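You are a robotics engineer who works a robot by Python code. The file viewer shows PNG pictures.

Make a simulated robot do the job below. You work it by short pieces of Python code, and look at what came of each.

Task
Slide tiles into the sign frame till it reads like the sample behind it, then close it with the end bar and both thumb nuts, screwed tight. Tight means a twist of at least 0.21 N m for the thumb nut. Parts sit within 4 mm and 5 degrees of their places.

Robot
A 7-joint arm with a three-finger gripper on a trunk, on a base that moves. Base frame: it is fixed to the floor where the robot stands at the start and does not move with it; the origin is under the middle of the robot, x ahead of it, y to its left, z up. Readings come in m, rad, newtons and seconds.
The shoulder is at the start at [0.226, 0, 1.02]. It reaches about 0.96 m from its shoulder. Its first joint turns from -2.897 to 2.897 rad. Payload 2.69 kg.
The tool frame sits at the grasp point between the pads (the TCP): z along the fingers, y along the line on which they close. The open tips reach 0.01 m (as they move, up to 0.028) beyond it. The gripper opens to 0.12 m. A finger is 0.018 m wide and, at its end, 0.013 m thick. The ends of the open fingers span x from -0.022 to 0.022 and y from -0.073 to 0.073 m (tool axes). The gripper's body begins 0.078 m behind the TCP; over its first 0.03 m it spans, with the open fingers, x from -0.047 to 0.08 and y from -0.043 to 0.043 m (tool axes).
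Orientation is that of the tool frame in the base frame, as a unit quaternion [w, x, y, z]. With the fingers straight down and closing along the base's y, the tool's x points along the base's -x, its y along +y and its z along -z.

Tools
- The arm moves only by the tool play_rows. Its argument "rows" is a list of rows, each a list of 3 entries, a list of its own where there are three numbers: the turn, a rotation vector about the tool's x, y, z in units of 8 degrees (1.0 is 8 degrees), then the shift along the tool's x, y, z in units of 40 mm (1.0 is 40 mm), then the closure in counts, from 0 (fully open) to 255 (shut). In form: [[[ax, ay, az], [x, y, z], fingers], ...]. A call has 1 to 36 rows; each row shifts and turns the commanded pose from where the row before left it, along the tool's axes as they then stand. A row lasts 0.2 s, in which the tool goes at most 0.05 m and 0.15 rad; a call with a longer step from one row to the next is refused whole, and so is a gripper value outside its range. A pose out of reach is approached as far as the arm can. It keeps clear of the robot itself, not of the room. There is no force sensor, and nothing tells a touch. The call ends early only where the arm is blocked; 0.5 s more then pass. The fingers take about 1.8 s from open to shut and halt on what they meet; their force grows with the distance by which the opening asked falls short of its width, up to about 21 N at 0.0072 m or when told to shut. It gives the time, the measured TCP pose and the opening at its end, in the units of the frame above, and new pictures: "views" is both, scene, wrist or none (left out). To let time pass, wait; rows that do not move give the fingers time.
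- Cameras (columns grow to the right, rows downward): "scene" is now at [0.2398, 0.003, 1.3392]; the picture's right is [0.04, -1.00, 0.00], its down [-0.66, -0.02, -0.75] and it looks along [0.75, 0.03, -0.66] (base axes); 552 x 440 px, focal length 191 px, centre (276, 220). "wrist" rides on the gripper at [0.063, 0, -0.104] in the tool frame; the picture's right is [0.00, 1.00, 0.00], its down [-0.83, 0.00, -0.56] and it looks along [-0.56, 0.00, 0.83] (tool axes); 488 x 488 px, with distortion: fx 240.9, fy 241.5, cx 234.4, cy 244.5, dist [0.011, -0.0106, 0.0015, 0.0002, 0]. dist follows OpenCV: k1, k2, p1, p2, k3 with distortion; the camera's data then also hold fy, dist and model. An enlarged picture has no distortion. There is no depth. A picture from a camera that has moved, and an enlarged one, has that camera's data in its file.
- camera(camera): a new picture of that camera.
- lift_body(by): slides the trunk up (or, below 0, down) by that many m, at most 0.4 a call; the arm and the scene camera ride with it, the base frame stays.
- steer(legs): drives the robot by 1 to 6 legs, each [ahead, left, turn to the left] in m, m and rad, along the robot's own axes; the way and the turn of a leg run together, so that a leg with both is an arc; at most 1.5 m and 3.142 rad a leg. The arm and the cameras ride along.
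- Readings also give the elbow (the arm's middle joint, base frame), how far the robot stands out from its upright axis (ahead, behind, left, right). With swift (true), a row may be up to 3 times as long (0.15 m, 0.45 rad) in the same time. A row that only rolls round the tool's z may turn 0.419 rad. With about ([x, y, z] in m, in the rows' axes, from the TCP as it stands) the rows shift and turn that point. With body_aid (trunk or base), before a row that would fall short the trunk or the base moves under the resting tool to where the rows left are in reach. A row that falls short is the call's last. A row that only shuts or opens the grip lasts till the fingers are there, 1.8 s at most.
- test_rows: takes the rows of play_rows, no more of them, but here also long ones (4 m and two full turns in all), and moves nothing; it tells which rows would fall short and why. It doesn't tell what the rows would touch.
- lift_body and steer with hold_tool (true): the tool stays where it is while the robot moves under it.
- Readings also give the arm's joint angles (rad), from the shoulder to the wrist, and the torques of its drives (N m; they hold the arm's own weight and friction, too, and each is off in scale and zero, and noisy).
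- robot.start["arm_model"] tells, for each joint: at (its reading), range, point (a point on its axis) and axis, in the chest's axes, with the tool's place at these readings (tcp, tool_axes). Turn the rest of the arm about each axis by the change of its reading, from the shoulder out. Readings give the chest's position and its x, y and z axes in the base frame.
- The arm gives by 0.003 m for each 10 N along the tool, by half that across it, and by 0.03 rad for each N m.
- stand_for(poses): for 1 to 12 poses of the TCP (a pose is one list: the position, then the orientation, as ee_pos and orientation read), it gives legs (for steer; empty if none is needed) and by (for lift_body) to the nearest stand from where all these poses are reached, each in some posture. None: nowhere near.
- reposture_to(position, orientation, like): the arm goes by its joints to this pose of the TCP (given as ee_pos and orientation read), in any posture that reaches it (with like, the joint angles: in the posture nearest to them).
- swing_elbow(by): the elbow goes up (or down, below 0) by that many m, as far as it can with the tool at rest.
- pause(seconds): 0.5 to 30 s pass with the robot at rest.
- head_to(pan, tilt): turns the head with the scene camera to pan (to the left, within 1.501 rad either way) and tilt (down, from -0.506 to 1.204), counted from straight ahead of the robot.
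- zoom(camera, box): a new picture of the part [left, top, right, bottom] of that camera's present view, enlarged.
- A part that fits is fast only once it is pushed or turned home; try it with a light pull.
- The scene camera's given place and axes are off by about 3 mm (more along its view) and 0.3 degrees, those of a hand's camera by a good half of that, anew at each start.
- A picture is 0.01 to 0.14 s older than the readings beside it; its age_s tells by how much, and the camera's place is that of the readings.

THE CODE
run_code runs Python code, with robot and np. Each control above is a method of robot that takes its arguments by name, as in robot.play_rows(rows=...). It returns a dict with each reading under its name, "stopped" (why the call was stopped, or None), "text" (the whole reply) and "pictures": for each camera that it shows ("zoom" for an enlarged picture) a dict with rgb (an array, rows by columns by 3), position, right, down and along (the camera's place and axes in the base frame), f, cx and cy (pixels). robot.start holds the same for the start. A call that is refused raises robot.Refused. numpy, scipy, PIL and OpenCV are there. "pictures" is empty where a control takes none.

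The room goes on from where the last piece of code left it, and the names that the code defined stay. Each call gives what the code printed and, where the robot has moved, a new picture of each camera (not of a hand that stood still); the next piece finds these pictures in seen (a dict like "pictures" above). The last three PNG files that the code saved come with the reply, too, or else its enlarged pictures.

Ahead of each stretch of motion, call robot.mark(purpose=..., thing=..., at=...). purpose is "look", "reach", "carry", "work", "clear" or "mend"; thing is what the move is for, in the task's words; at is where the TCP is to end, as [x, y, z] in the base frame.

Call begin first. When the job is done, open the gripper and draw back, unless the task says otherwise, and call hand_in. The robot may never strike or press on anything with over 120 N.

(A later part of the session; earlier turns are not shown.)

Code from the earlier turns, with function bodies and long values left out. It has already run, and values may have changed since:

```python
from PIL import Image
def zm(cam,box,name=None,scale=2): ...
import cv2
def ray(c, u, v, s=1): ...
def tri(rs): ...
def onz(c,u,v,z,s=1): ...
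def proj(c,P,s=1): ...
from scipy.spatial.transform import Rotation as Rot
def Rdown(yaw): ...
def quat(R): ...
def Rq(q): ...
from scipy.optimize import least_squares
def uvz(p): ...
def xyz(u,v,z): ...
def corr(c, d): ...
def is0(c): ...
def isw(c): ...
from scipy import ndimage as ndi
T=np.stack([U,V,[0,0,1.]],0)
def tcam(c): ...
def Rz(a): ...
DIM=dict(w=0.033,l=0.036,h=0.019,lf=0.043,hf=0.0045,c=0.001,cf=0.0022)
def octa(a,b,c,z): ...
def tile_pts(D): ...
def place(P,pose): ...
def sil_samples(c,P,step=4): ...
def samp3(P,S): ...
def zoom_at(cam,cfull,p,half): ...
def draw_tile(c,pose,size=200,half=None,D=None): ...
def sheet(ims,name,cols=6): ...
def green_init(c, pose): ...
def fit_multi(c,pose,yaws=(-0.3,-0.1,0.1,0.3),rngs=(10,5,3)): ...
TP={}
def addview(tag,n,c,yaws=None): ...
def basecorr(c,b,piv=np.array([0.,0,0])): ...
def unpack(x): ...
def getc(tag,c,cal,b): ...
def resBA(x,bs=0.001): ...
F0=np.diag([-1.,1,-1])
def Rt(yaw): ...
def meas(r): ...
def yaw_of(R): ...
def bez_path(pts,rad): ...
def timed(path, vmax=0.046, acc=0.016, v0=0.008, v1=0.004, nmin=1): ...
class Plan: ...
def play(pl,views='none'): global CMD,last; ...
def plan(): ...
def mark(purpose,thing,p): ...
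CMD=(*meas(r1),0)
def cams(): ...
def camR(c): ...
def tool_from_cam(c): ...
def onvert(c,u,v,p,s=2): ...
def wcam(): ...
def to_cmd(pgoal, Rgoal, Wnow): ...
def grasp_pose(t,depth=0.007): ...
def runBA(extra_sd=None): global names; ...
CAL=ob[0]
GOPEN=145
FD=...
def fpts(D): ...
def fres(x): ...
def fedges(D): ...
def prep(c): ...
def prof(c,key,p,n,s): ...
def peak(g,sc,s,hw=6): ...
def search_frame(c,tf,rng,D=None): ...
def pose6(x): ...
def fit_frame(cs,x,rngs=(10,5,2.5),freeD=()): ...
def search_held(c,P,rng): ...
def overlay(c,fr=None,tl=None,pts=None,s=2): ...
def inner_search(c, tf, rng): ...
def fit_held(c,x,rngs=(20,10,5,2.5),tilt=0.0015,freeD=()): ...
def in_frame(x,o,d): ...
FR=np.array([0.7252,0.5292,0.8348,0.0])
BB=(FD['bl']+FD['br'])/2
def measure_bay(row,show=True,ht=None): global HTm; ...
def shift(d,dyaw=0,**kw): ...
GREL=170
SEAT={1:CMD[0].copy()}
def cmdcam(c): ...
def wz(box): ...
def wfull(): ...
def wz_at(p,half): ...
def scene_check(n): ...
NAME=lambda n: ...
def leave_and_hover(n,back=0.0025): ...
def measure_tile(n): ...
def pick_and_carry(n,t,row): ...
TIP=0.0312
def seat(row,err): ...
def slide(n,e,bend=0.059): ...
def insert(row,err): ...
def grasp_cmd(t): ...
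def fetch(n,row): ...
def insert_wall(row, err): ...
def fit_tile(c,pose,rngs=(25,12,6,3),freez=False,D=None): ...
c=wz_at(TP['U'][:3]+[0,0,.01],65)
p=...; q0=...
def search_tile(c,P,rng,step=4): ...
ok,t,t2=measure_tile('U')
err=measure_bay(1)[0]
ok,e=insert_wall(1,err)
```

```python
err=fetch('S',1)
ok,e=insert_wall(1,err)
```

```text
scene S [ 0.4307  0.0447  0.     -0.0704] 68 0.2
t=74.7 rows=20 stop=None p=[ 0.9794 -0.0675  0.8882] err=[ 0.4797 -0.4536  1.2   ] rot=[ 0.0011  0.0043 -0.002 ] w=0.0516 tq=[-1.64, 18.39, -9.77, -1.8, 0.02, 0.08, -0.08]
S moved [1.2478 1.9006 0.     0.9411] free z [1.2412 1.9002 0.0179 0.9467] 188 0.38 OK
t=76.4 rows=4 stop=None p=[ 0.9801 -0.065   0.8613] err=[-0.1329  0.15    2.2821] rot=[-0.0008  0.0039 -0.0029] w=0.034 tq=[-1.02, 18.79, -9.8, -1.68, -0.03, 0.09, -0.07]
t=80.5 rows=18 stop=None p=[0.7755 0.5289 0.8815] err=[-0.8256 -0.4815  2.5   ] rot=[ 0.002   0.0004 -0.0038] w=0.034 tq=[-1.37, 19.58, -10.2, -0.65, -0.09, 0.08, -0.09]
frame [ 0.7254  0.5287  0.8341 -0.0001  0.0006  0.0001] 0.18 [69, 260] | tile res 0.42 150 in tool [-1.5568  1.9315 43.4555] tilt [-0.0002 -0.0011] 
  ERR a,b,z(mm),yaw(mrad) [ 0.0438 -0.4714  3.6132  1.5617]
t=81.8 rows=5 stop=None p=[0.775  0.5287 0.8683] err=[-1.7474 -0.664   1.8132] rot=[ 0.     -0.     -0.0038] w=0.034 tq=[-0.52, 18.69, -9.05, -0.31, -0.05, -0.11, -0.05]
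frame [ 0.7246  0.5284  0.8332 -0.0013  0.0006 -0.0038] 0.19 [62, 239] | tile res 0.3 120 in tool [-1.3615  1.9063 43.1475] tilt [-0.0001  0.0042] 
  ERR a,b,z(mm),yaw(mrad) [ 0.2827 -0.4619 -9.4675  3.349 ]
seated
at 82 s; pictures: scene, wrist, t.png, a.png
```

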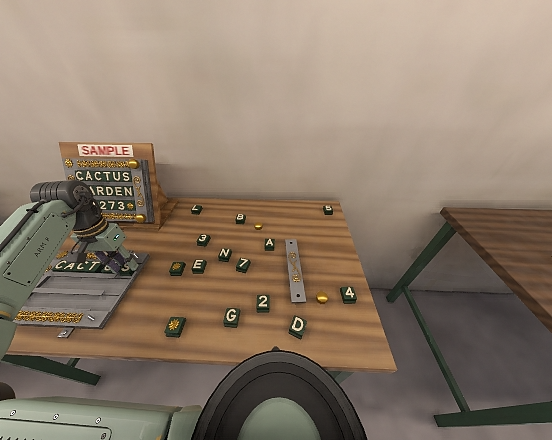

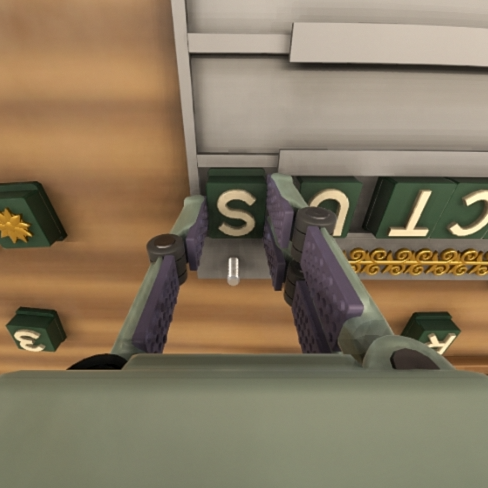

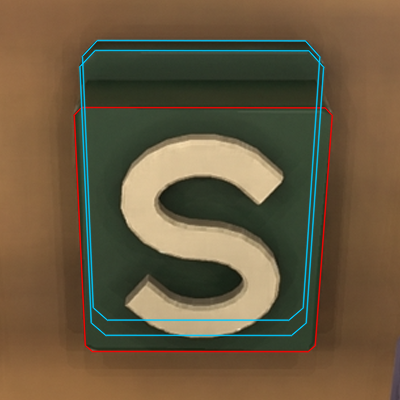

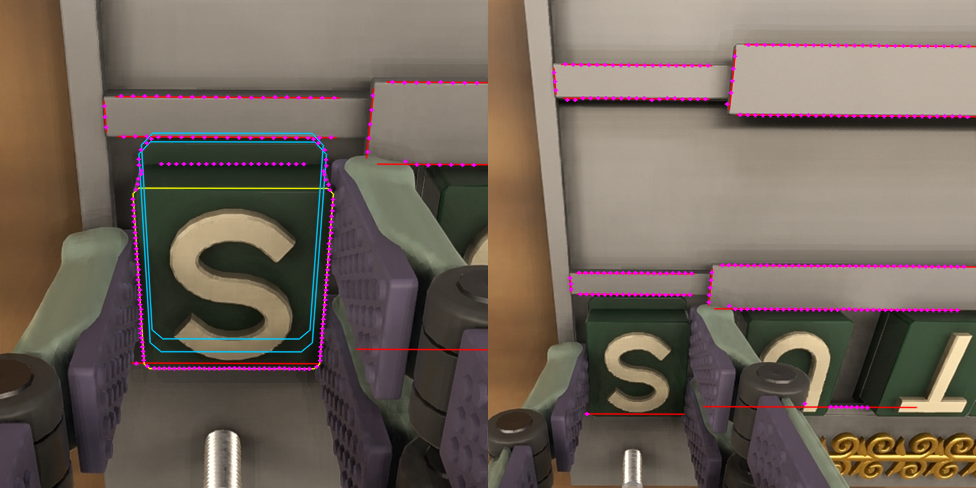

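```python
PIV=np.array([-0.0014,0.0019-0.0197,0.0305])
def slide_last(n,e,bfin=0.0236,ang=np.radians(20)):
    pl=plan();R0=pl.R.copy();q0=pl.p+R0@PIV;b0=BB+e[1]-0.0197;z0=e[2]+HTm[2]-PIV[2];Rf=Rz(FR[3])
    def at(b,z,f):
        R=Rot.from_rotvec(Rf[:,0]*ang*f).as_matrix()@R0;return q0+Rf@np.array([0,b-b0,z-z0])-R@PIV,R
    mark('work',NAME(n),at(bfin,0.003,1)[0]);pl.grip(GREL)
    for db,f in ((0.001,.1),(0.003,.3),(0.006,.55),(0.010,.8),(0.015,.95)): pl.step(*at(b0+db,0.003,f),GREL)
    for b in (b0+0.022,b0+0.029,bfin-0.006,bfin-0.002,bfin): pl.step(*at(b,0.003,1),GREL)
    tr=robot.test_rows(rows=pl.rows)['text'];assert 'every row' in tr,tr
    play(pl)
slide_last('S',e)
h=zm('scene',[40,240,150,300],'b.png',2)
h=zm('wrist',[130,60,488,380],'a.png',2)
```

```text
t=84.7 rows=11 stop=None p=[0.7771 0.5598 0.872 ] err=[0.3826 0.3229 1.4471] rot=[-0.0032  0.001  -0.0012] w=0.0396 tq=[-1.8, 18.67, -9.88, -1.34, 0.89, 0.1, -0.07]
at 85 s; pictures: scene, wrist, b.png, a.png
```

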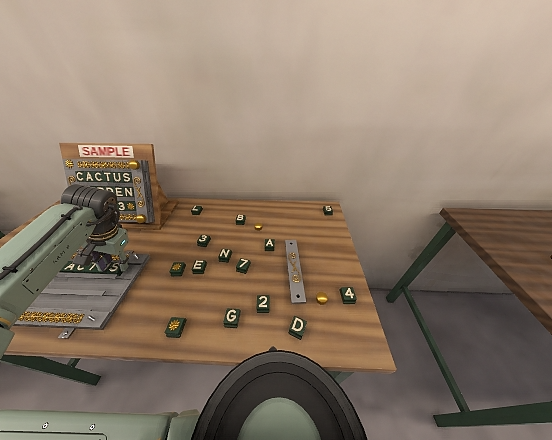

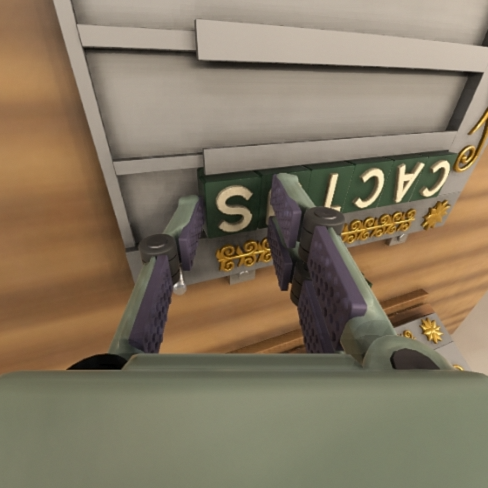

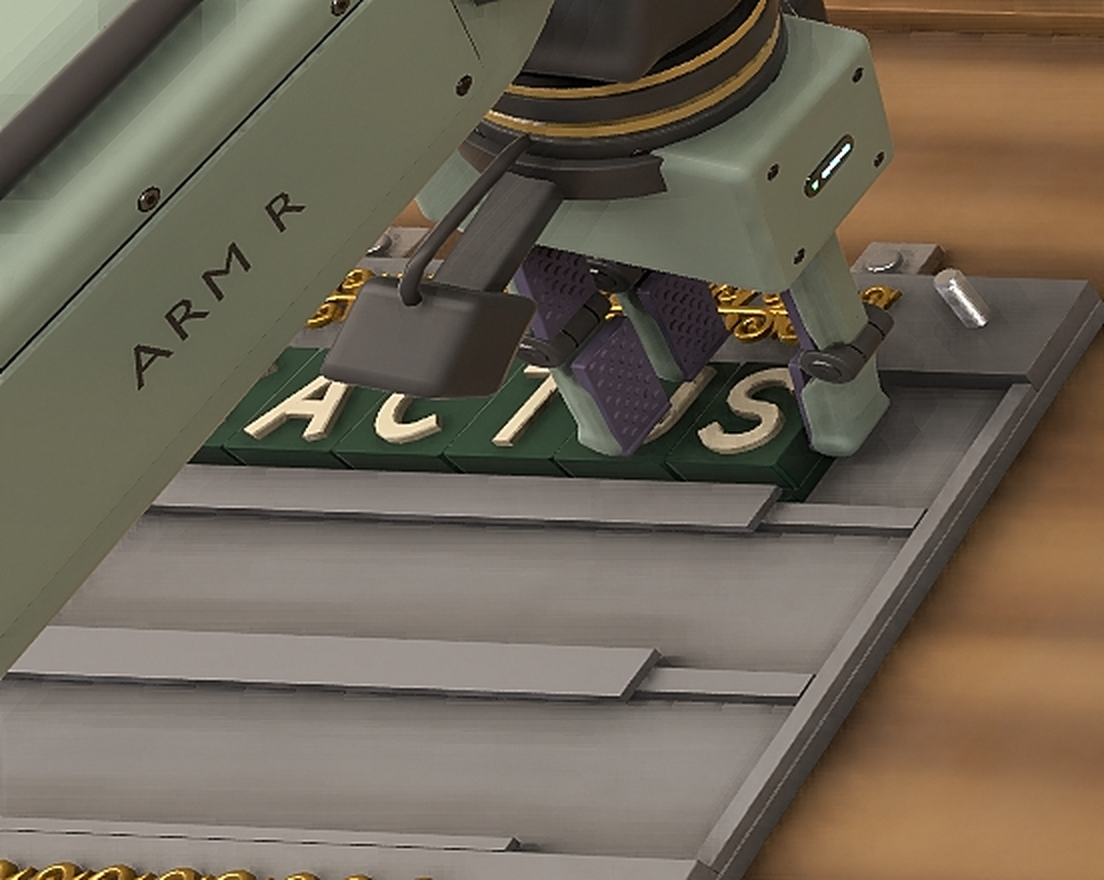

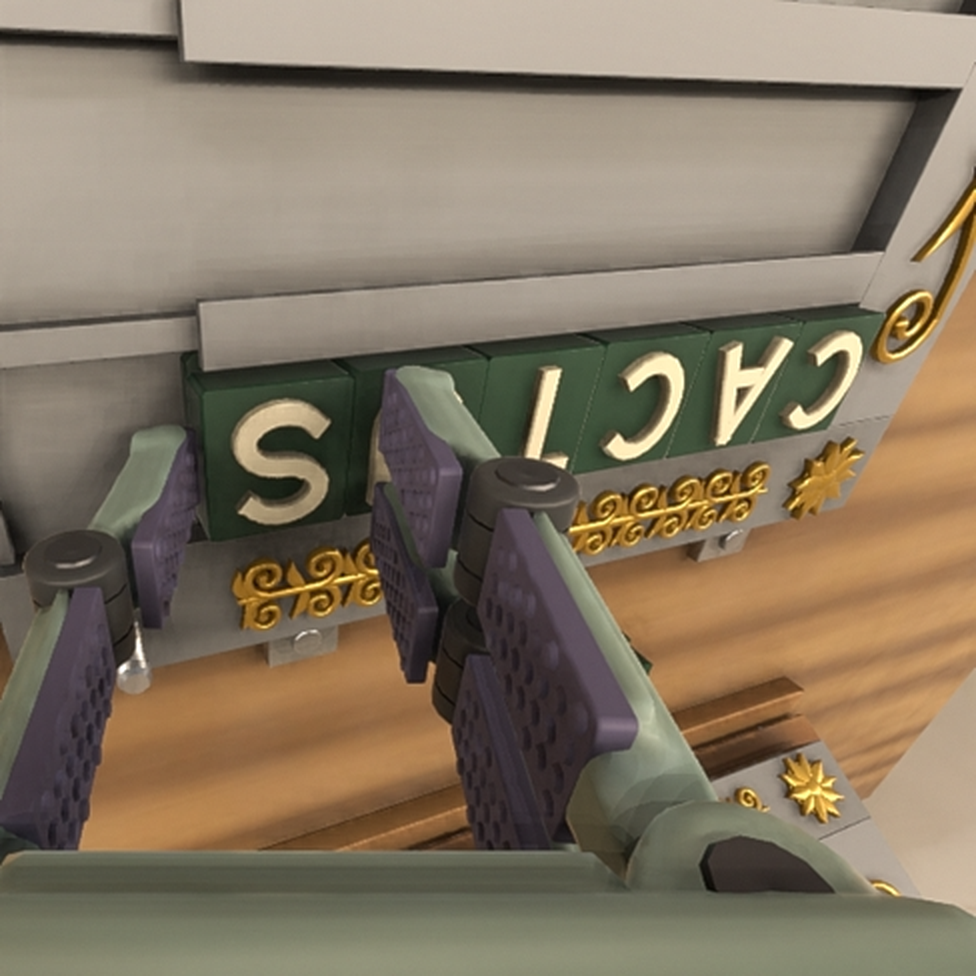

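```python
def rz(box,name=None):
    c=corr(tcam(zm('wrist',box,name)),CAL['w']);return c
def frame_here():
    c2=rz([100,0,400,300]);c3=rz([200,0,488,288]);x,D,M,e=fit_frame([c2,c3],FR);print('frame',x,e,[len(m[0]) for m in M]);return x
def fz(c,x,u,v,z,s=2):
    o,d=in_frame(x,*ray(c,u,v,s));return (o+d*(z-o[2])/d[2])*1000
x=frame_here()
ca=rz([400,110,488,198],'a.png');cb=rz([170,135,270,235],'b.png')
for c,nm in((ca,'a.png'),(cb,'b.png')):
    im=cv2.resize(c['rgb'],None,fx=2,fy=2,interpolation=cv2.INTER_CUBIC)
    for k in range(7):
        b_=FD['bL']-0.034*k;q=proj(c,pose6(x)(np.array([[FD['P']-0.018,b_,0.009],[FD['P']+0.018,b_,0.009]])),2)
        cv2.polylines(im,[np.round(q*16).astype(np.int32)],False,(255,255,0),1,cv2.LINE_AA,4)
    q=proj(c,pose6(x)(np.array([[-0.03,FD['bL'],0],[0.035,FD['bL'],0]])),2);cv2.polylines(im,[np.round(q*16).astype(np.int32)],False,(255,0,0),1,cv2.LINE_AA,4)
    Image.fromarray(im).save(nm)
```

```text
frame [0.7257 0.5296 0.834  0.0002 0.0021 0.0006] 0.17555806918095138 [256, 168]
at 85 s; pictures: a.png, b.png
```

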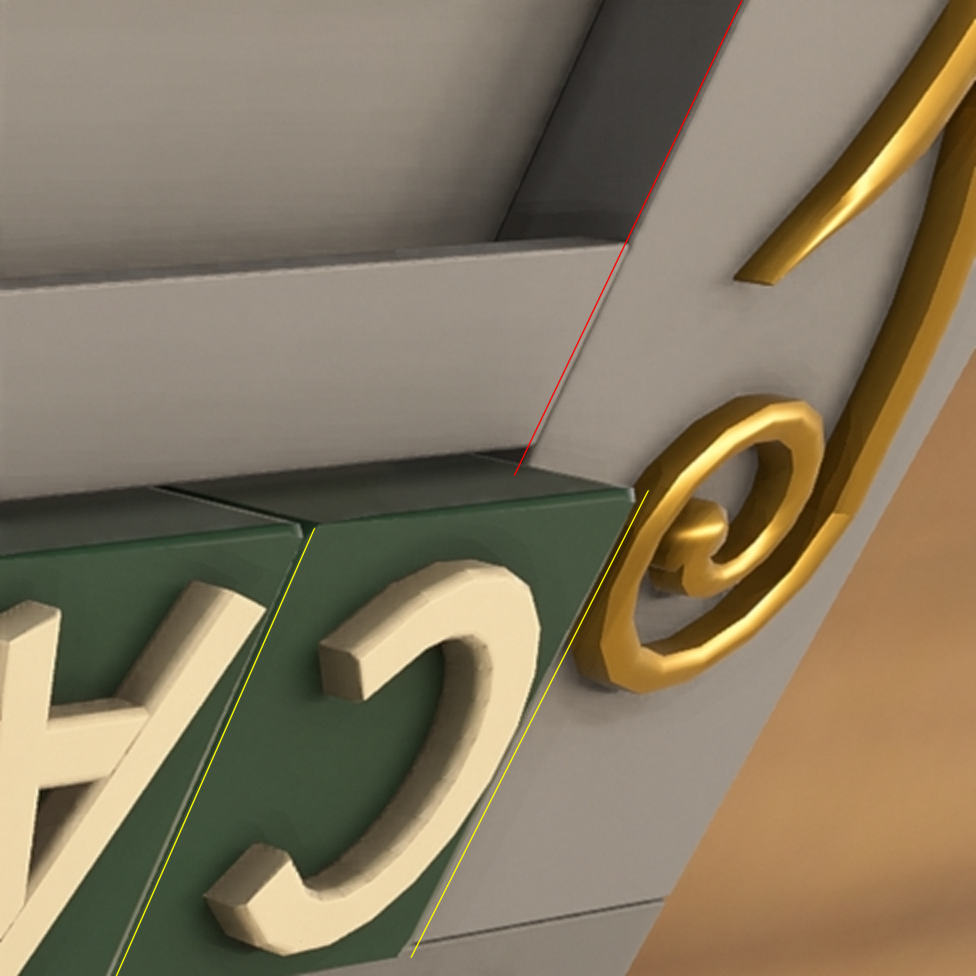

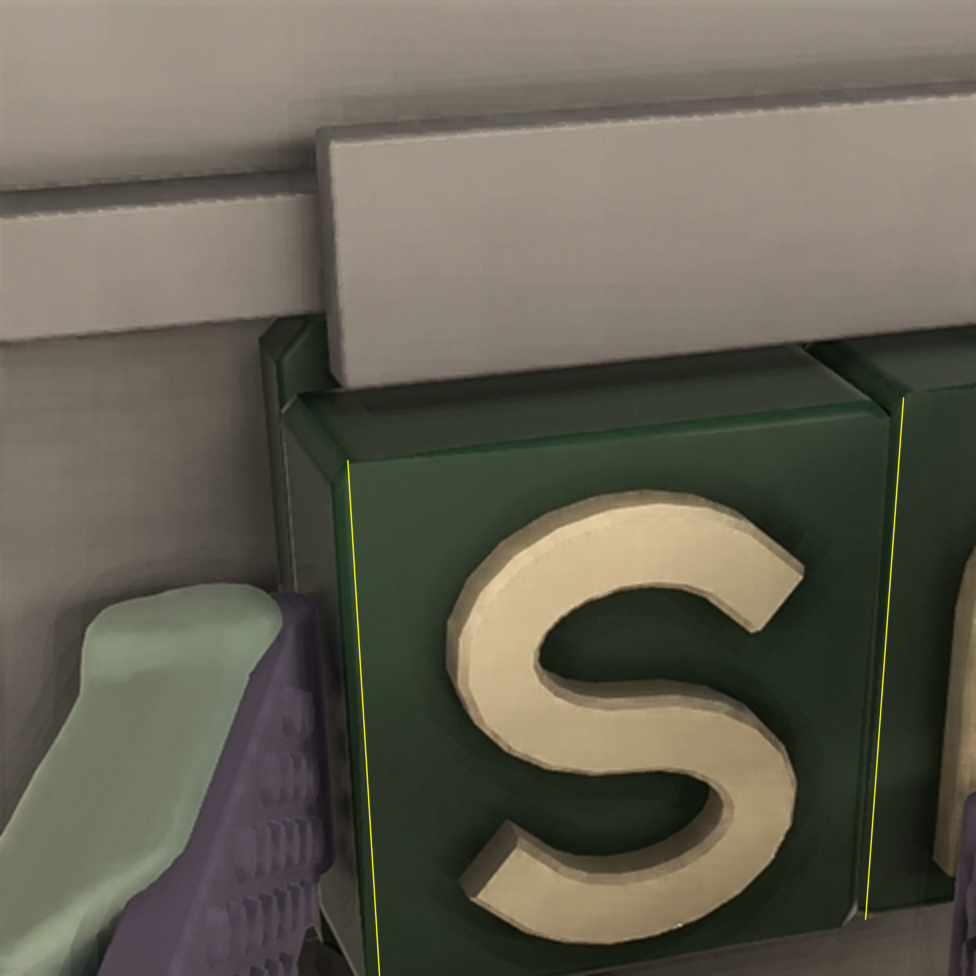

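```python
pl=shift([0,0.0018,0],nmin=2);mark('work','tile S',pl.p);play(pl)
x=frame_here();cb=rz([170,135,270,235])
im=cv2.resize(cb['rgb'],None,fx=2,fy=2,interpolation=cv2.INTER_CUBIC)
for k in range(7):
    b_=FD['bL']-0.034*k;q=proj(cb,pose6(x)(np.array([[FD['P']-0.018,b_,0.009],[FD['P']+0.018,b_,0.009]])),2)
    cv2.polylines(im,[np.round(q*16).astype(np.int32)],False,(255,255,0),1,cv2.LINE_AA,4)
Image.fromarray(im).save('a.png')
pl=plan();pe=np.array([0.70,0.34,0.925]);mark('reach','tile G',grasp_cmd(TP['G'])[0])
pl.step(pl.p+[0,-0.004,0.003],pl.R,pl.g)
pl.go([[pl.p[0],pl.p[1]-0.015,0.925],pe],Rt(TP['G'][3]),g=GOPEN,rad=0.03,span=(0.15,0.9),gat=0.15)
print(robot.test_rows(rows=pl.rows)['text']);play(pl)
r=robot.steer(legs=[[-0.08,0.30,0.0]],hold_tool=True);last=r;print(r['text'],meas(r),CMD)
b=r['chest position'];print(T@np.array(b))
```

```text
t=85.4 rows=2 stop=None p=[0.7766 0.5613 0.8707] err=[-0.1081  0.0491  0.1471] rot=[-0.0032  0.001  -0.0012] w=0.0401 tq=[-1.5, 18.84, -10.15, -1.97, 1.11, 0.14, -0.04]
frame [ 0.724   0.5297  0.8346 -0.0002  0.0022  0.0003] 0.16468790851132958 [254, 162]
every row is in reach
t=87.6 rows=9 stop=None p=[0.6997 0.3402 0.9246] err=[-0.2765  0.1653 -0.4   ] rot=[0.0039 0.0007 0.0023] w=0.0518 tq=[-1.33, 13.84, -8.45, -2.9, -0.03, -0.05, -0.08]
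time: 94.5
ee_pos: [0.7752, 0.0669, 0.9252]
orientation: [-0.001, 0.199, 0.98, 0.001]
gripper_width: 0.0518
joint angles: [-1.201, 2.03, 1.323, 2.276, -2.077, -1.452, -1.066]
joint torques: [-0.56, 11.06, -7.4, -4.63, -0.01, 0.04, -0.06]
elbow: [0.7114, 0.4228, 1.1856]
trunk travel left (down, up): [-0.596, 0.017]
robot x, y, heading: [0.2599, 0.2875, -0.369]
stands out: [0.612, 0.306, 0.357, 0.306]
chest position: [0.3769, 0.2425, 1.0183]
chest axes: [[0.9334, -0.3589, -0.0001], [0.3589, 0.9334, 0.0001], [0.0001, -0.0001, 1.0]]
head pan, tilt: [0.035, 0.726] (array([0.6973, 0.3451, 0.9252]), array([[-0.9996,  0.0272, -0.0023],
       [ 0.0272,  0.9996,  0.0016],
       [ 0.0024,  0.0016, -1.    ]])) (array([0.7  , 0.34 , 0.925]), array([[-0.9996,  0.0295, -0.    ],
       [ 0.0295,  0.9996, -0.    ],
       [ 0.    ,  0.    , -1.    ]]), 145)
[0.2624 0.3633 1.0183]
at 94 s; pictures: scene, wrist, a.png
```

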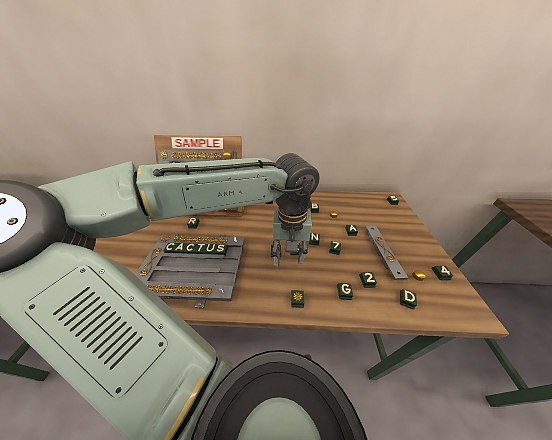

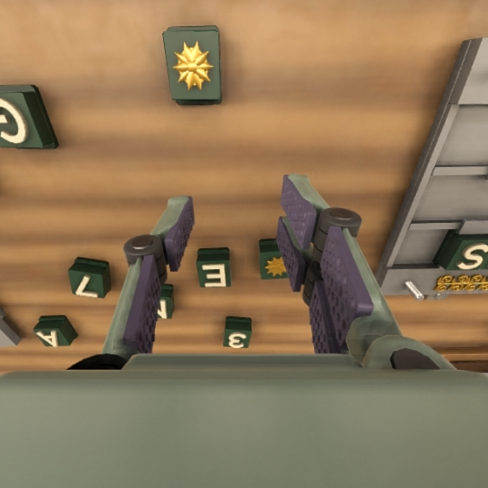

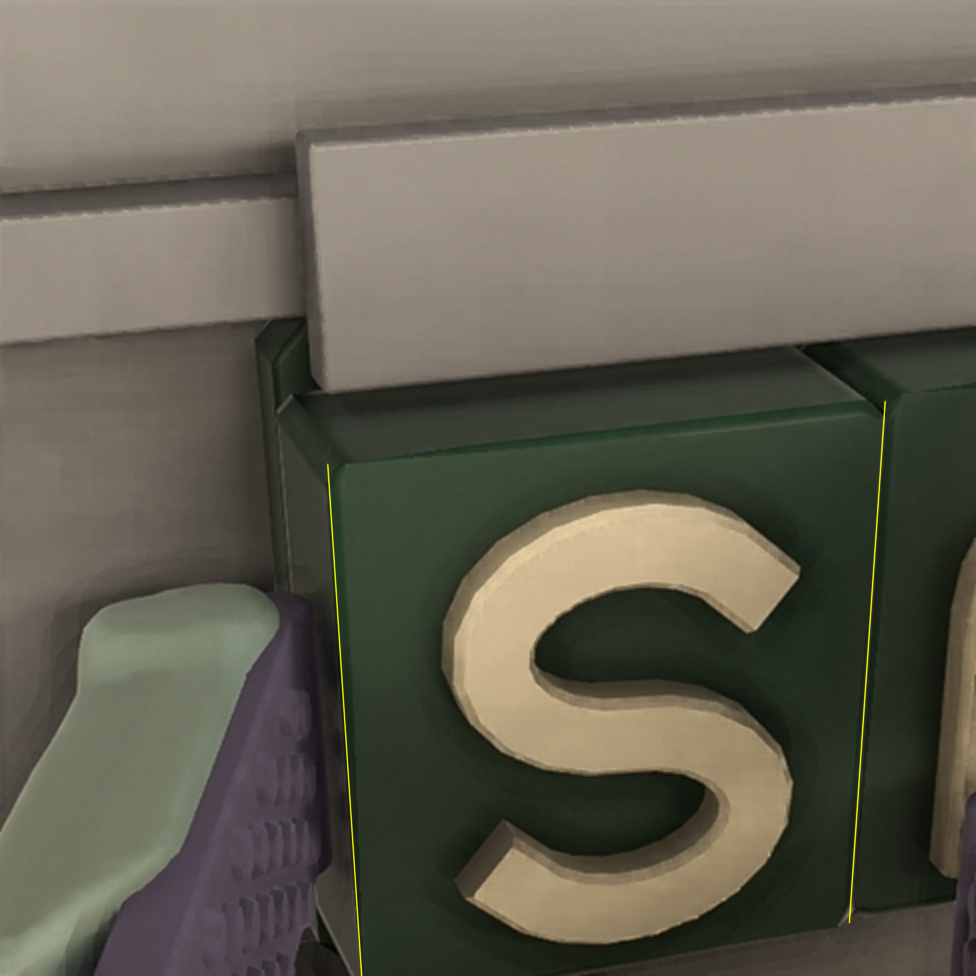

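```python
W=wcam();pc,Rc=tool_from_cam(W);pm,Rm=meas(last);print(pc,pm,Rot.from_matrix(Rc@F0).as_rotvec(),Rot.from_matrix(Rm@F0).as_rotvec())
CMD=((pc+pm)/2,Rt((yaw_of(Rc)+yaw_of(Rm))/2),GOPEN)
c3=corr(tcam(zm('scene',[160,232,250,304],'b.png')),CAL['s'])
xs,D,Ms,e=fit_frame([c3],FR,rngs=(12,6,3,2));print(xs,e,[len(m[0]) for m in Ms])
for n in ['G','A2','R','D','N','n4','n2','n7','st2']: scene_check(n)
for n in ['st2','E','n7','n3']:
    c=wz_at(TP[n][:3]+[0,0,.01],55);o=fit_tile(c,TP[n],(30,15,6,3));print(n,(o[0]-TP[n])*1000,len(o[1]),o[3])
```

```text
[0.6972 0.3433 0.9248] [0.6973 0.3451 0.9252] [ 0.001   0.0016 -0.0293] [ 0.0016  0.0023 -0.0272]
[ 0.7259  0.5295  0.8334  0.0005 -0.0003 -0.    ] 0.14619868014465803 [348]
scene G [-0.2539 -0.3274  0.      0.3613] 109 0.13
scene A2 [ 0.0706 -0.2416  0.     -5.0606] 73 0.26
scene R [ 0.3307  0.4546  0.     -3.8047] 61 0.25
scene D [-0.1182 -0.5392  0.     -2.5953] 123 0.25
scene N [ 0.0123 -0.1672  0.      0.724 ] 61 0.33
scene n4 [-0.0208 -0.4284  0.     -0.1765] 117 0.39
scene n2 [-0.0134 -0.5732  0.     -2.194 ] 108 0.22
scene n7 [ 0.3149 -0.0773  0.     12.1734] 68 0.26
scene st2 [-0.1363 -0.4443  0.     -7.5256] 112 0.3
st2 [ 0.464  -0.9699  0.     -0.1371] 213 0.6269353038896593
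E [ 1.7226 -0.4942  0.     -5.8087] 129 0.29086337493023284
n7 [ 2.0917 -1.0736  0.      8.2004] 119 0.11169148945705575
n3 [2.9587 0.1892 0.     5.101 ] 94 0.2082335804423719
at 94 s; pictures: b.png
```

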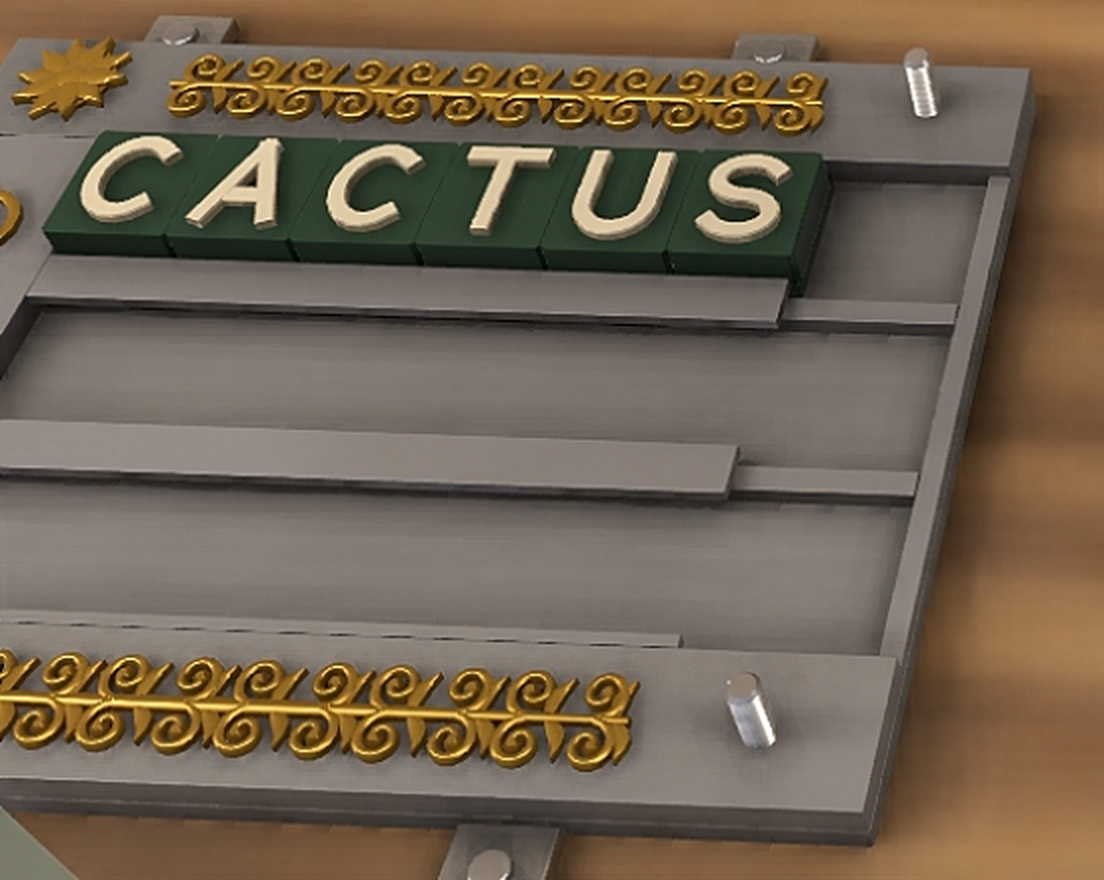

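```python
SEAT[2]=SEAT[1]-[FD['P'],0,0];SEAT[3]=SEAT[1]-[2*FD['P'],0,0];SEATR=Rt(0.003)
pg,Rg=grasp_cmd(TP['G']);ph=pg+[0,0,0.028];mark('reach','tile G',pg)
pl=plan().go([[*ph[:2],0.915],ph],Rg,rad=0.05);print(robot.test_rows(rows=pl.rows)['text']);play(pl)
ok,t,t2=measure_tile('G');print(last['joint angles'],last['elbow'])
```

```text
every row is in reach
t=97.0 rows=7 stop=None p=[0.6522 0.1845 0.8865] err=[ 0.4679  1.0857 -0.5   ] rot=[0.002  0.0003 0.0023] w=0.0518 tq=[-0.82, 11.79, -7.73, -3.29, -0.1, -0.08, -0.04]
G moved [ 0.0145 -0.6159  0.     -1.7642] free z [-0.2996 -0.6154  0.8752 -1.8515] 191 0.39 OK
[-0.653, 1.88, 1.386, 2.302, -1.925, -1.499, -1.628] [0.8031, 0.2728, 1.1378]
at 97 s; pictures: scene, wrist, t.png
```

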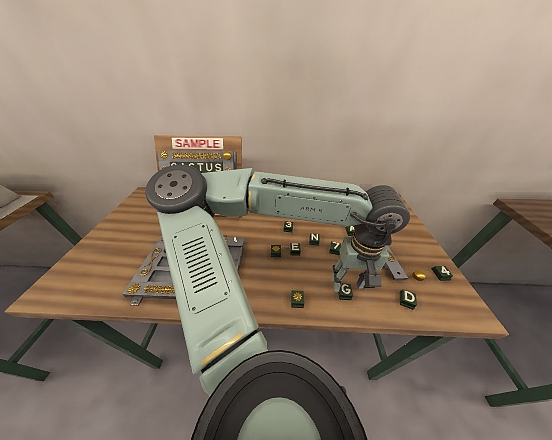

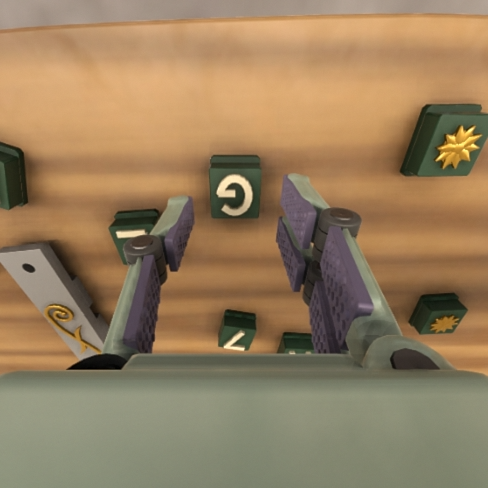

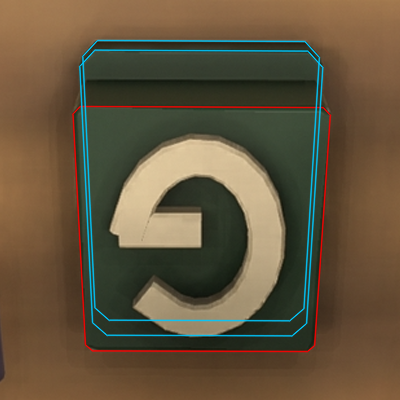

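```python
barv1=wz([0,225,140,365]);Image.fromarray(barv1['rgb']).resize((976,976),Image.LANCZOS).save('b.png')
pick_and_carry('G',t2,2);err=measure_bay(2)[0];print(last['joint angles'])
```

```text
t=98.7 rows=4 stop=None p=[0.6507 0.1841 0.8598] err=[-0.7918  1.3008 -0.0752] rot=[ 0.0023 -0.0016  0.0042] w=0.034 tq=[-0.94, 12.44, -7.89, -2.71, -0.05, 0.05, -0.11]
t=101.6 rows=12 stop=None p=[0.7238 0.5282 0.8788] err=[-0.456  -1.1964 -0.2   ] rot=[ 0.0016  0.0023 -0.0035] w=0.034 tq=[-1.12, 14.42, -9.35, -1.25, 0.03, 0.05, -0.03]
frame [ 0.7252  0.5293  0.8326  0.0058  0.02   -0.0035] 0.2 [69, 230] | tile res 0.39 145 in tool [-1.9278  1.9284 42.6112] tilt [-0.0179  0.0057] 
  ERR a,b,z(mm),yaw(mrad) [ 0.5844 -0.6688  3.7301 -7.2091]
[-1.491, 1.667, 1.358, 2.129, -1.765, -1.702, -0.654]
at 102 s; pictures: scene, wrist, b.png, a.png
```

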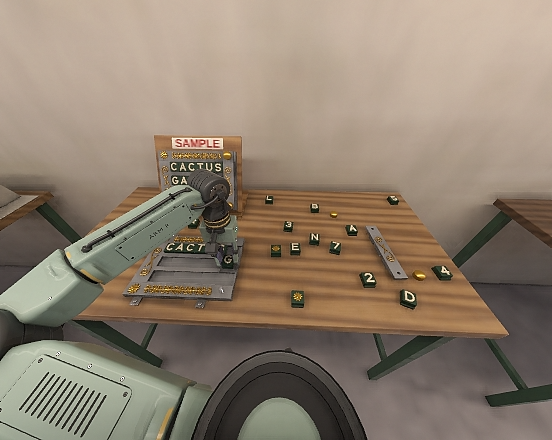

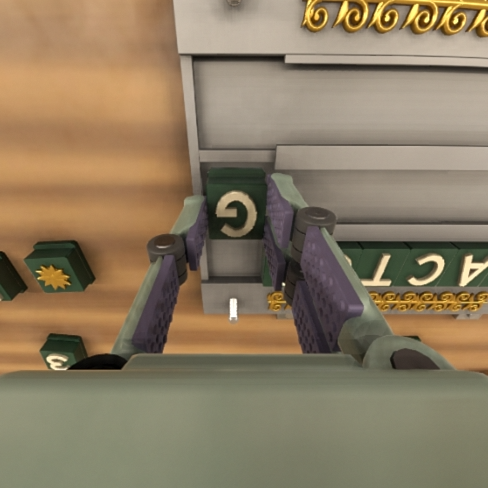

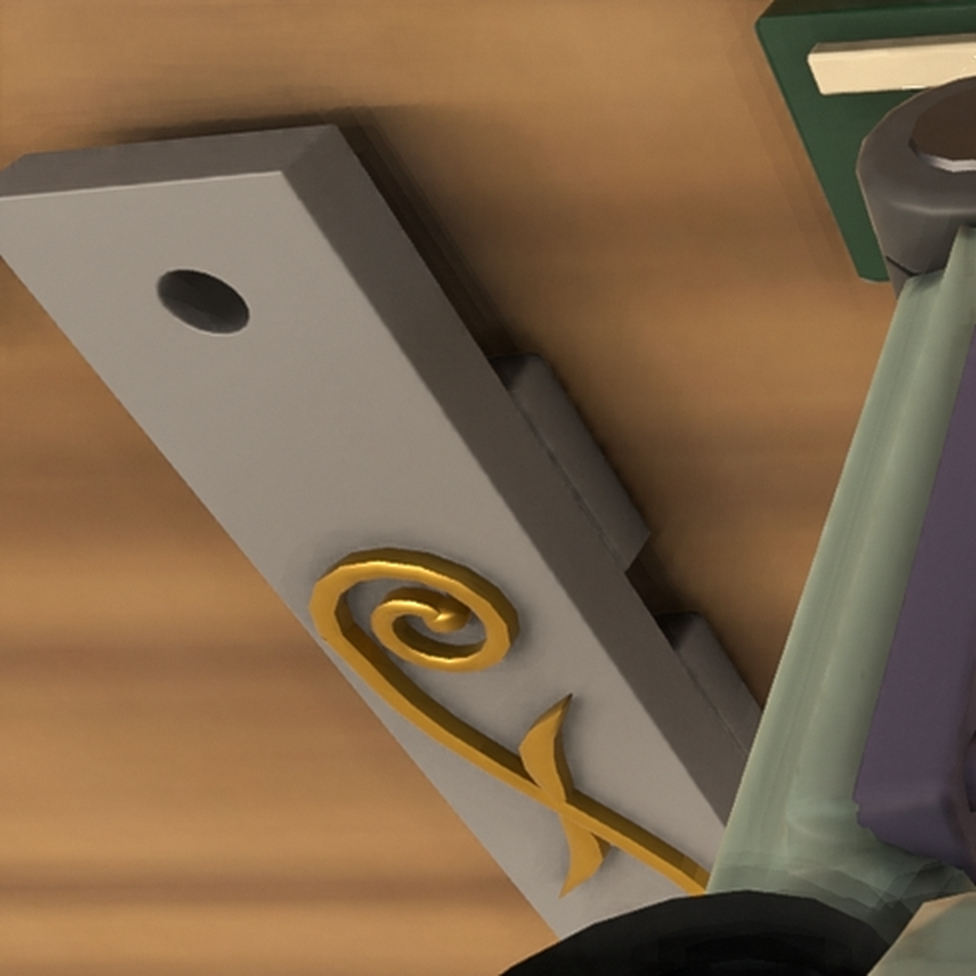

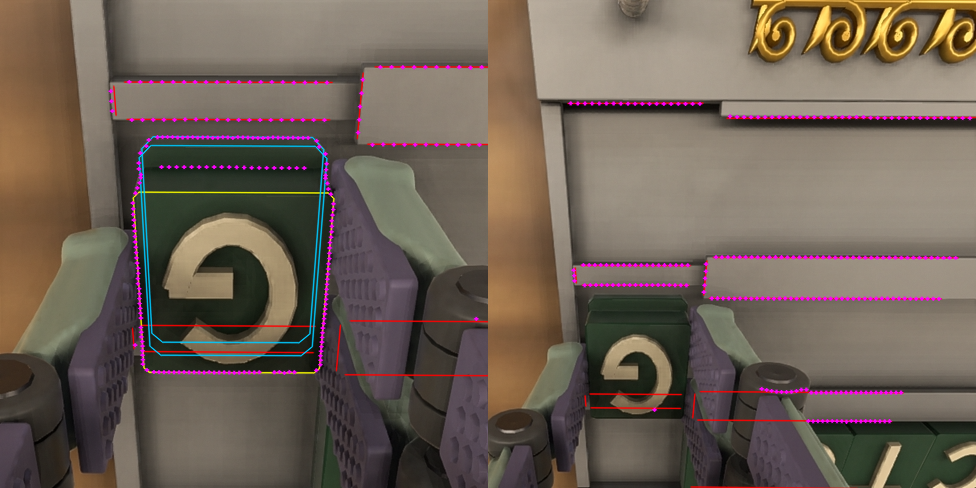

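```python
def fit_frame(cs,x,rngs=(10,5,2.5),freeD=(),verbose=False):
    x=np.r_[x[:4],0,0];D=dict(FD)
    for rng in rngs:
        M=[search_frame(c,pose6(x),rng,D) for c in cs];f=max(rng/5,.4)
        def raw(y):
            D2=dict(D);D2.update(zip(freeD,y[6:]));E=fedges(D2);out=[]
            for c,(I,n,q) in zip(cs,M):
                ii=I[:,0].astype(int);t=I[:,1:2];out.append(((proj(c,pose6(y)(E[ii,0]*(1-t)+E[ii,1]*t))-q)*n).sum(1))
            return np.concatenate(out)
        y=np.r_[x,[D[k] for k in freeD]];w_=np.ones(sum(len(m[0]) for m in M))
        for it in range(4):
            y=least_squares(lambda y:np.r_[raw(y)*w_,y[4:6]/0.0015,(y[2]-FR[2])/0.002],y,method='lm',x_scale=1e-3).x;r_=raw(y);w_=1/np.sqrt(1+(r_/f)**2)
        x=y[:6];D.update(zip(freeD,y[6:]))
    if verbose:
        k=0
        for m in M:
            rr=r_[k:k+len(m[0])];k+=len(m[0]);ii=m[0][:,0].astype(int);print({int(i):(round(float(np.median(rr[ii==i])),2),int((ii==i).sum())) for i in set(ii)})
    return x,D,M,float(np.median(np.abs(r_)))
c1=rz([165,125,315,275]);c2=rz([150,0,430,280])
print(fit_frame([c1,c2],FR,verbose=True)[::3])
err=measure_bay(2)[0]
```

```text
{0: (0.37, 10), 1: (0.15, 19), 2: (-0.1, 11), 3: (-0.01, 19), 4: (0.31, 5), 5: (-0.48, 3), 8: (-3.29, 1), 10: (0.81, 1)}
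{0: (-0.18, 41), 1: (-0.26, 19), 2: (0.08, 41), 3: (0.31, 19), 4: (-0.06, 5), 5: (-0.12, 3), 6: (-0.07, 35), 7: (-2.63, 19), 8: (0.21, 28), 10: (-0.34, 19), 13: (1.96, 1)}
(array([ 0.7248,  0.5289,  0.8341,  0.0009,  0.0004, -0.0007]), 0.2068036536687056)
frame [ 0.7249  0.529   0.8341  0.001   0.0004 -0.0007] 0.2 [69, 230] | tile res 0.41 146 in tool [-1.9385  1.924  42.6346] tilt [0.0016 0.0028] 
  ERR a,b,z(mm),yaw(mrad) [ 0.9542 -0.3908  2.2053 -2.3004]
at 102 s; pictures: a.png
```

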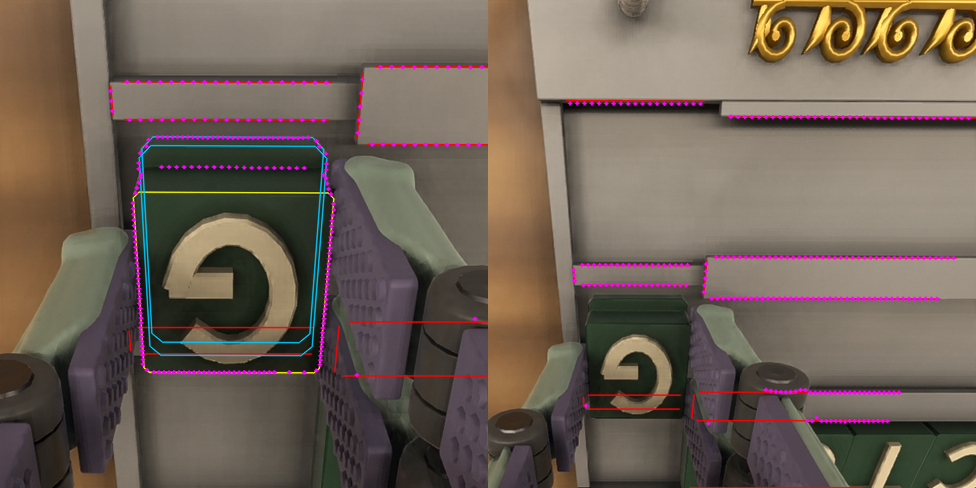

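```python
cz=rz([225,30,305,110]);x=fit_frame([c1,c2],FR)[0]
im=overlay(cz,x,None,None,2);im=np.clip(255*(im/255.)**0.6,0,255).astype(np.uint8);Image.fromarray(im).save('b.png')
def insert_mid(err,row=2):
    for z in (-0.0016,-0.0026):
        if abs(err[0])<0.0004 and abs(err[3])<0.012 and abs(err[1])<0.003: break
        pl=shift([-err[0],-err[1]*(abs(err[1])>0.002),min(z-err[2],0)],-err[3]*0.6*(abs(err[3])>0.009),nmin=2)
        play(pl);err=measure_bay(row,ht=HTm)[0]
    assert abs(err[0])<0.00052,err
    e0=err.copy();e0[0]=0 if abs(err[0])<0.0003 else err[0]*0.8
    return seat(row,e0)
ok,e=insert_mid(err)
if ok: slide('G',e)
```

```text
t=102.3 rows=2 stop=None p=[0.724  0.5297 0.8762] err=[0.7688 0.3059 1.0053] rot=[ 0.0032  0.0047 -0.0035] w=0.034 tq=[-1.24, 14.32, -9.17, -1.39, 0.07, 0.06, -0.13]
frame [ 0.7259  0.5291  0.8338  0.      0.0004 -0.0011] 0.23 [67, 222] | tile res 0.39 147 in tool [-1.9258  1.9264 42.588 ] tilt [0.0016 0.0025] 
  ERR a,b,z(mm),yaw(mrad) [ 0.7247  0.0299 -2.1181 -2.2754]
t=103.0 rows=2 stop=None p=[0.7231 0.5296 0.8753] err=[0.5826 0.1637 0.5873] rot=[ 0.0016  0.0023 -0.0035] w=0.034 tq=[-0.96, 14.03, -9.13, -1.35, 0.05, 0.12, -0.09]
frame [ 0.7258  0.5292  0.8341 -0.0008  0.0001 -0.0007] 0.15 [65, 221] | tile res 0.43 141 in tool [-1.9279  1.9391 42.6055] tilt [0.0013 0.0038] 
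  ERR a,b,z(mm),yaw(mrad) [-0.5568 -0.0838 -2.0708 -2.2345]
Traceback (most recent call last):
  File "code54", line 12, in <module>
    ok,e=insert_mid(err)
         ~~~~~~~~~~^^^^^
  File "code54", line 9, in insert_mid
    assert abs(err[0])<0.00052,err
           ^^^^^^^^^^^^^^^^^^^
AssertionError: [-0.0006 -0.0001 -0.0021 -0.0022]
at 103 s; pictures: scene, wrist, b.png, a.png
```

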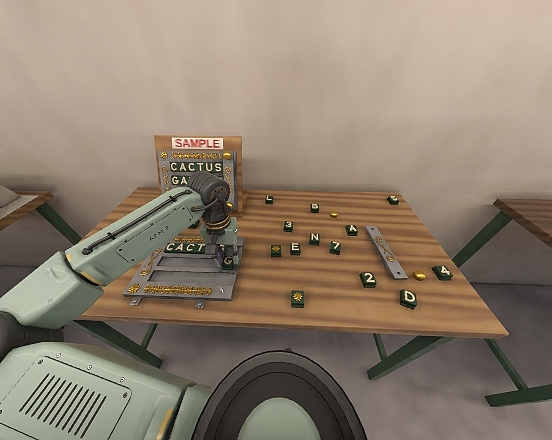

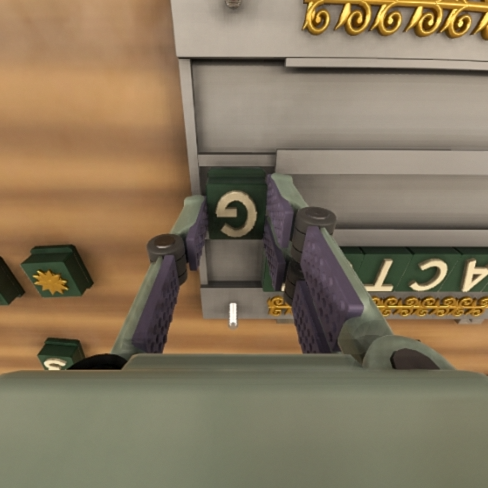

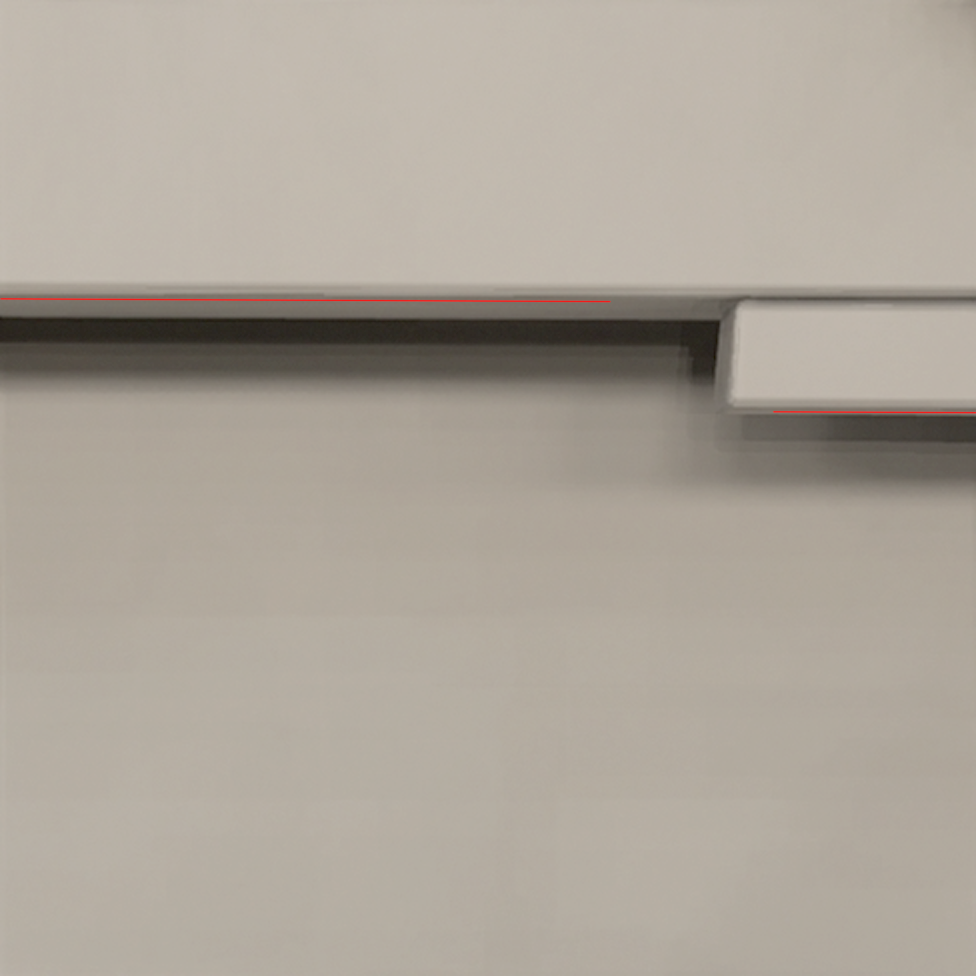

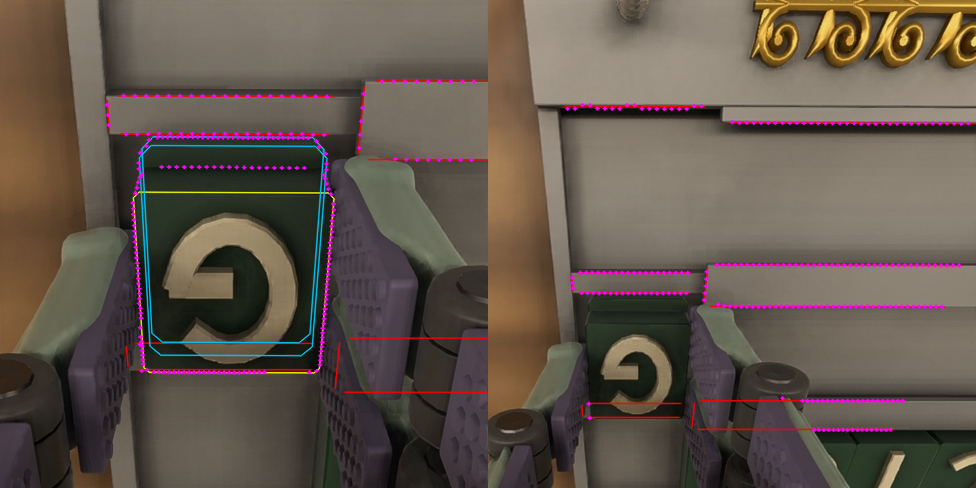

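```python
def descend(row,err,da):
    zt=max(-0.0089,0.0005-(HTm[2]-TIP));pl=plan();p0=pl.p.copy();Rf=Rz(FR[3])
    z1_=min(err[2],max(-0.0029,err[2]-0.004))
    for z in (z1_,(z1_+zt)/2,zt): pl.step(p0+Rf@np.array([da,0,z-err[2]]),pl.R,pl.g)
    play(pl);ht=HTm.copy();e,x,xt=measure_bay(row,ht=ht)
    ok=e[2]<zt+0.0015 and abs(HTm[2]-ht[2])<0.0009 and abs(e[0])<0.0009
    print('seated' if ok else 'NOT SEATED');return ok,e
err=measure_bay(2,ht=HTm)[0]
ok,e=descend(2,err,0.0004)
if ok: slide('G',e)
```

```text
frame [ 0.7258  0.5292  0.8341 -0.0006  0.0003 -0.0008] 0.16 [65, 220] | tile res 0.42 146 in tool [-1.9165  1.9322 42.6036] tilt [0.0009 0.004 ] 
  ERR a,b,z(mm),yaw(mrad) [-0.5861 -0.0963 -2.0356 -2.1778]
t=103.9 rows=3 stop=None p=[0.7228 0.529  0.8672] err=[-0.137  -0.3911 -0.6484] rot=[ 0.0016  0.0023 -0.0035] w=0.034 tq=[-1.2, 14.2, -8.9, -0.8, -0.02, 0.15, -0.09]
frame [ 0.7257  0.5297  0.8343  0.0014 -0.0005 -0.0014] 0.24 [65, 219] | tile res 0.25 116 in tool [-2.9348  1.8862 41.8939] tilt [0.0016 0.003 ] 
  ERR a,b,z(mm),yaw(mrad) [ 1.481   0.0815 -8.8689 -0.6786]
NOT SEATED
at 104 s; pictures: scene, wrist, a.png
```

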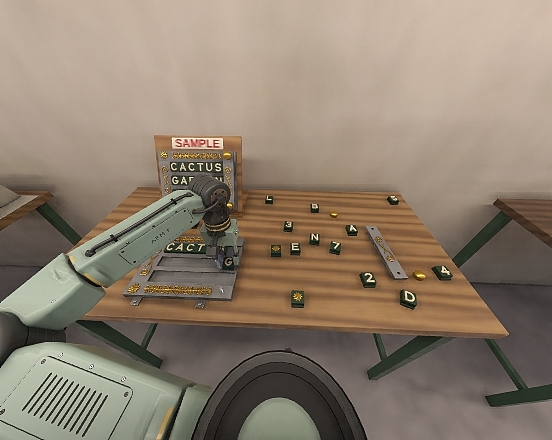

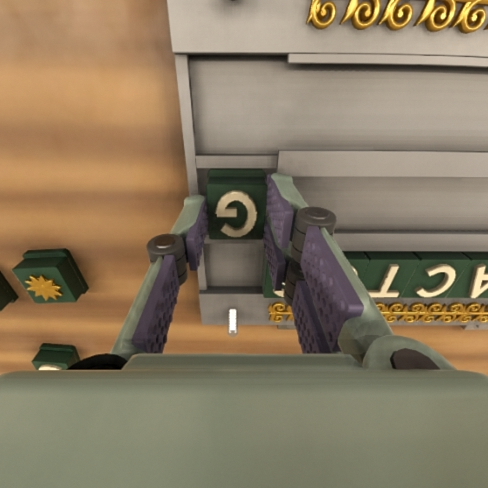

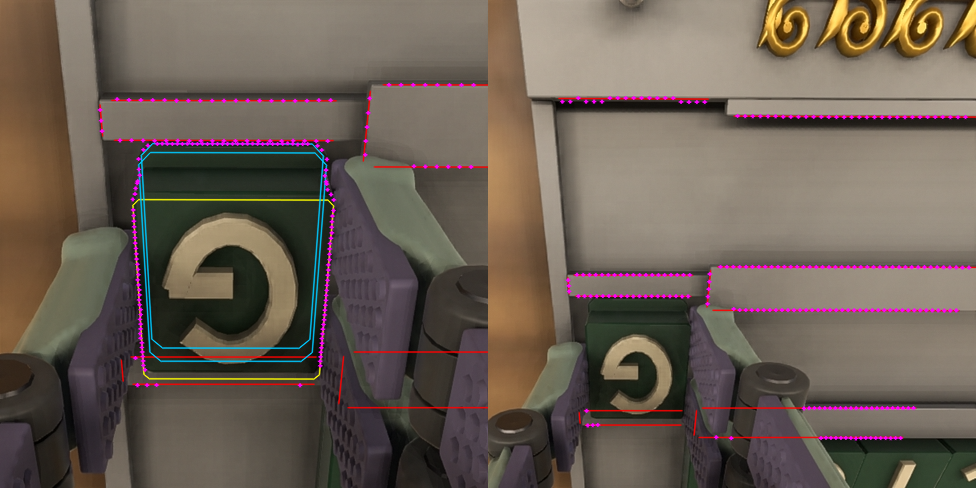

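```python
_sh=search_held
NOFOOT=[False]
def search_held(c,P,rng):
    S,q=_sh(c,P,rng)
    if NOFOOT[0]:
        k=(S[:,0]<24)&(S[:,1]<24);return S[k],q[k]
    return S,q
def seat_check(row,zt):
    ht=HTm.copy();NOFOOT[0]=True
    try: e,x,xt=measure_bay(row,ht=ht)
    finally: NOFOOT[0]=False
    ok=e[2]<zt+0.0015 and abs(HTm[2]-ht[2])<0.001 and abs(e[0])<0.0009
    print('seated' if ok else 'NOT SEATED');return ok,e
HTm=np.array([-1.92,1.93,42.6])/1000
ok,e=seat_check(2,-0.0089)
if ok: slide('G',e)
```

```text
frame [ 0.7257  0.5297  0.8343  0.0015 -0.0004 -0.0015] 0.25 [67, 220] | tile res 0.34 113 in tool [-1.7451  1.9066 42.3476] tilt [0.002  0.0035] 
  ERR a,b,z(mm),yaw(mrad) [ 0.2833  0.1004 -9.3145 -2.7613]
seated
t=105.9 rows=7 stop=None p=[0.7227 0.5898 0.8677] err=[-0.2127  0.8994 -0.1153] rot=[ 0.0016  0.0023 -0.0015] w=0.0395 tq=[-1.02, 15.08, -9.11, -1.01, 0.05, -0.02, -0.1]
at 106 s; pictures: scene, wrist, a.png
```

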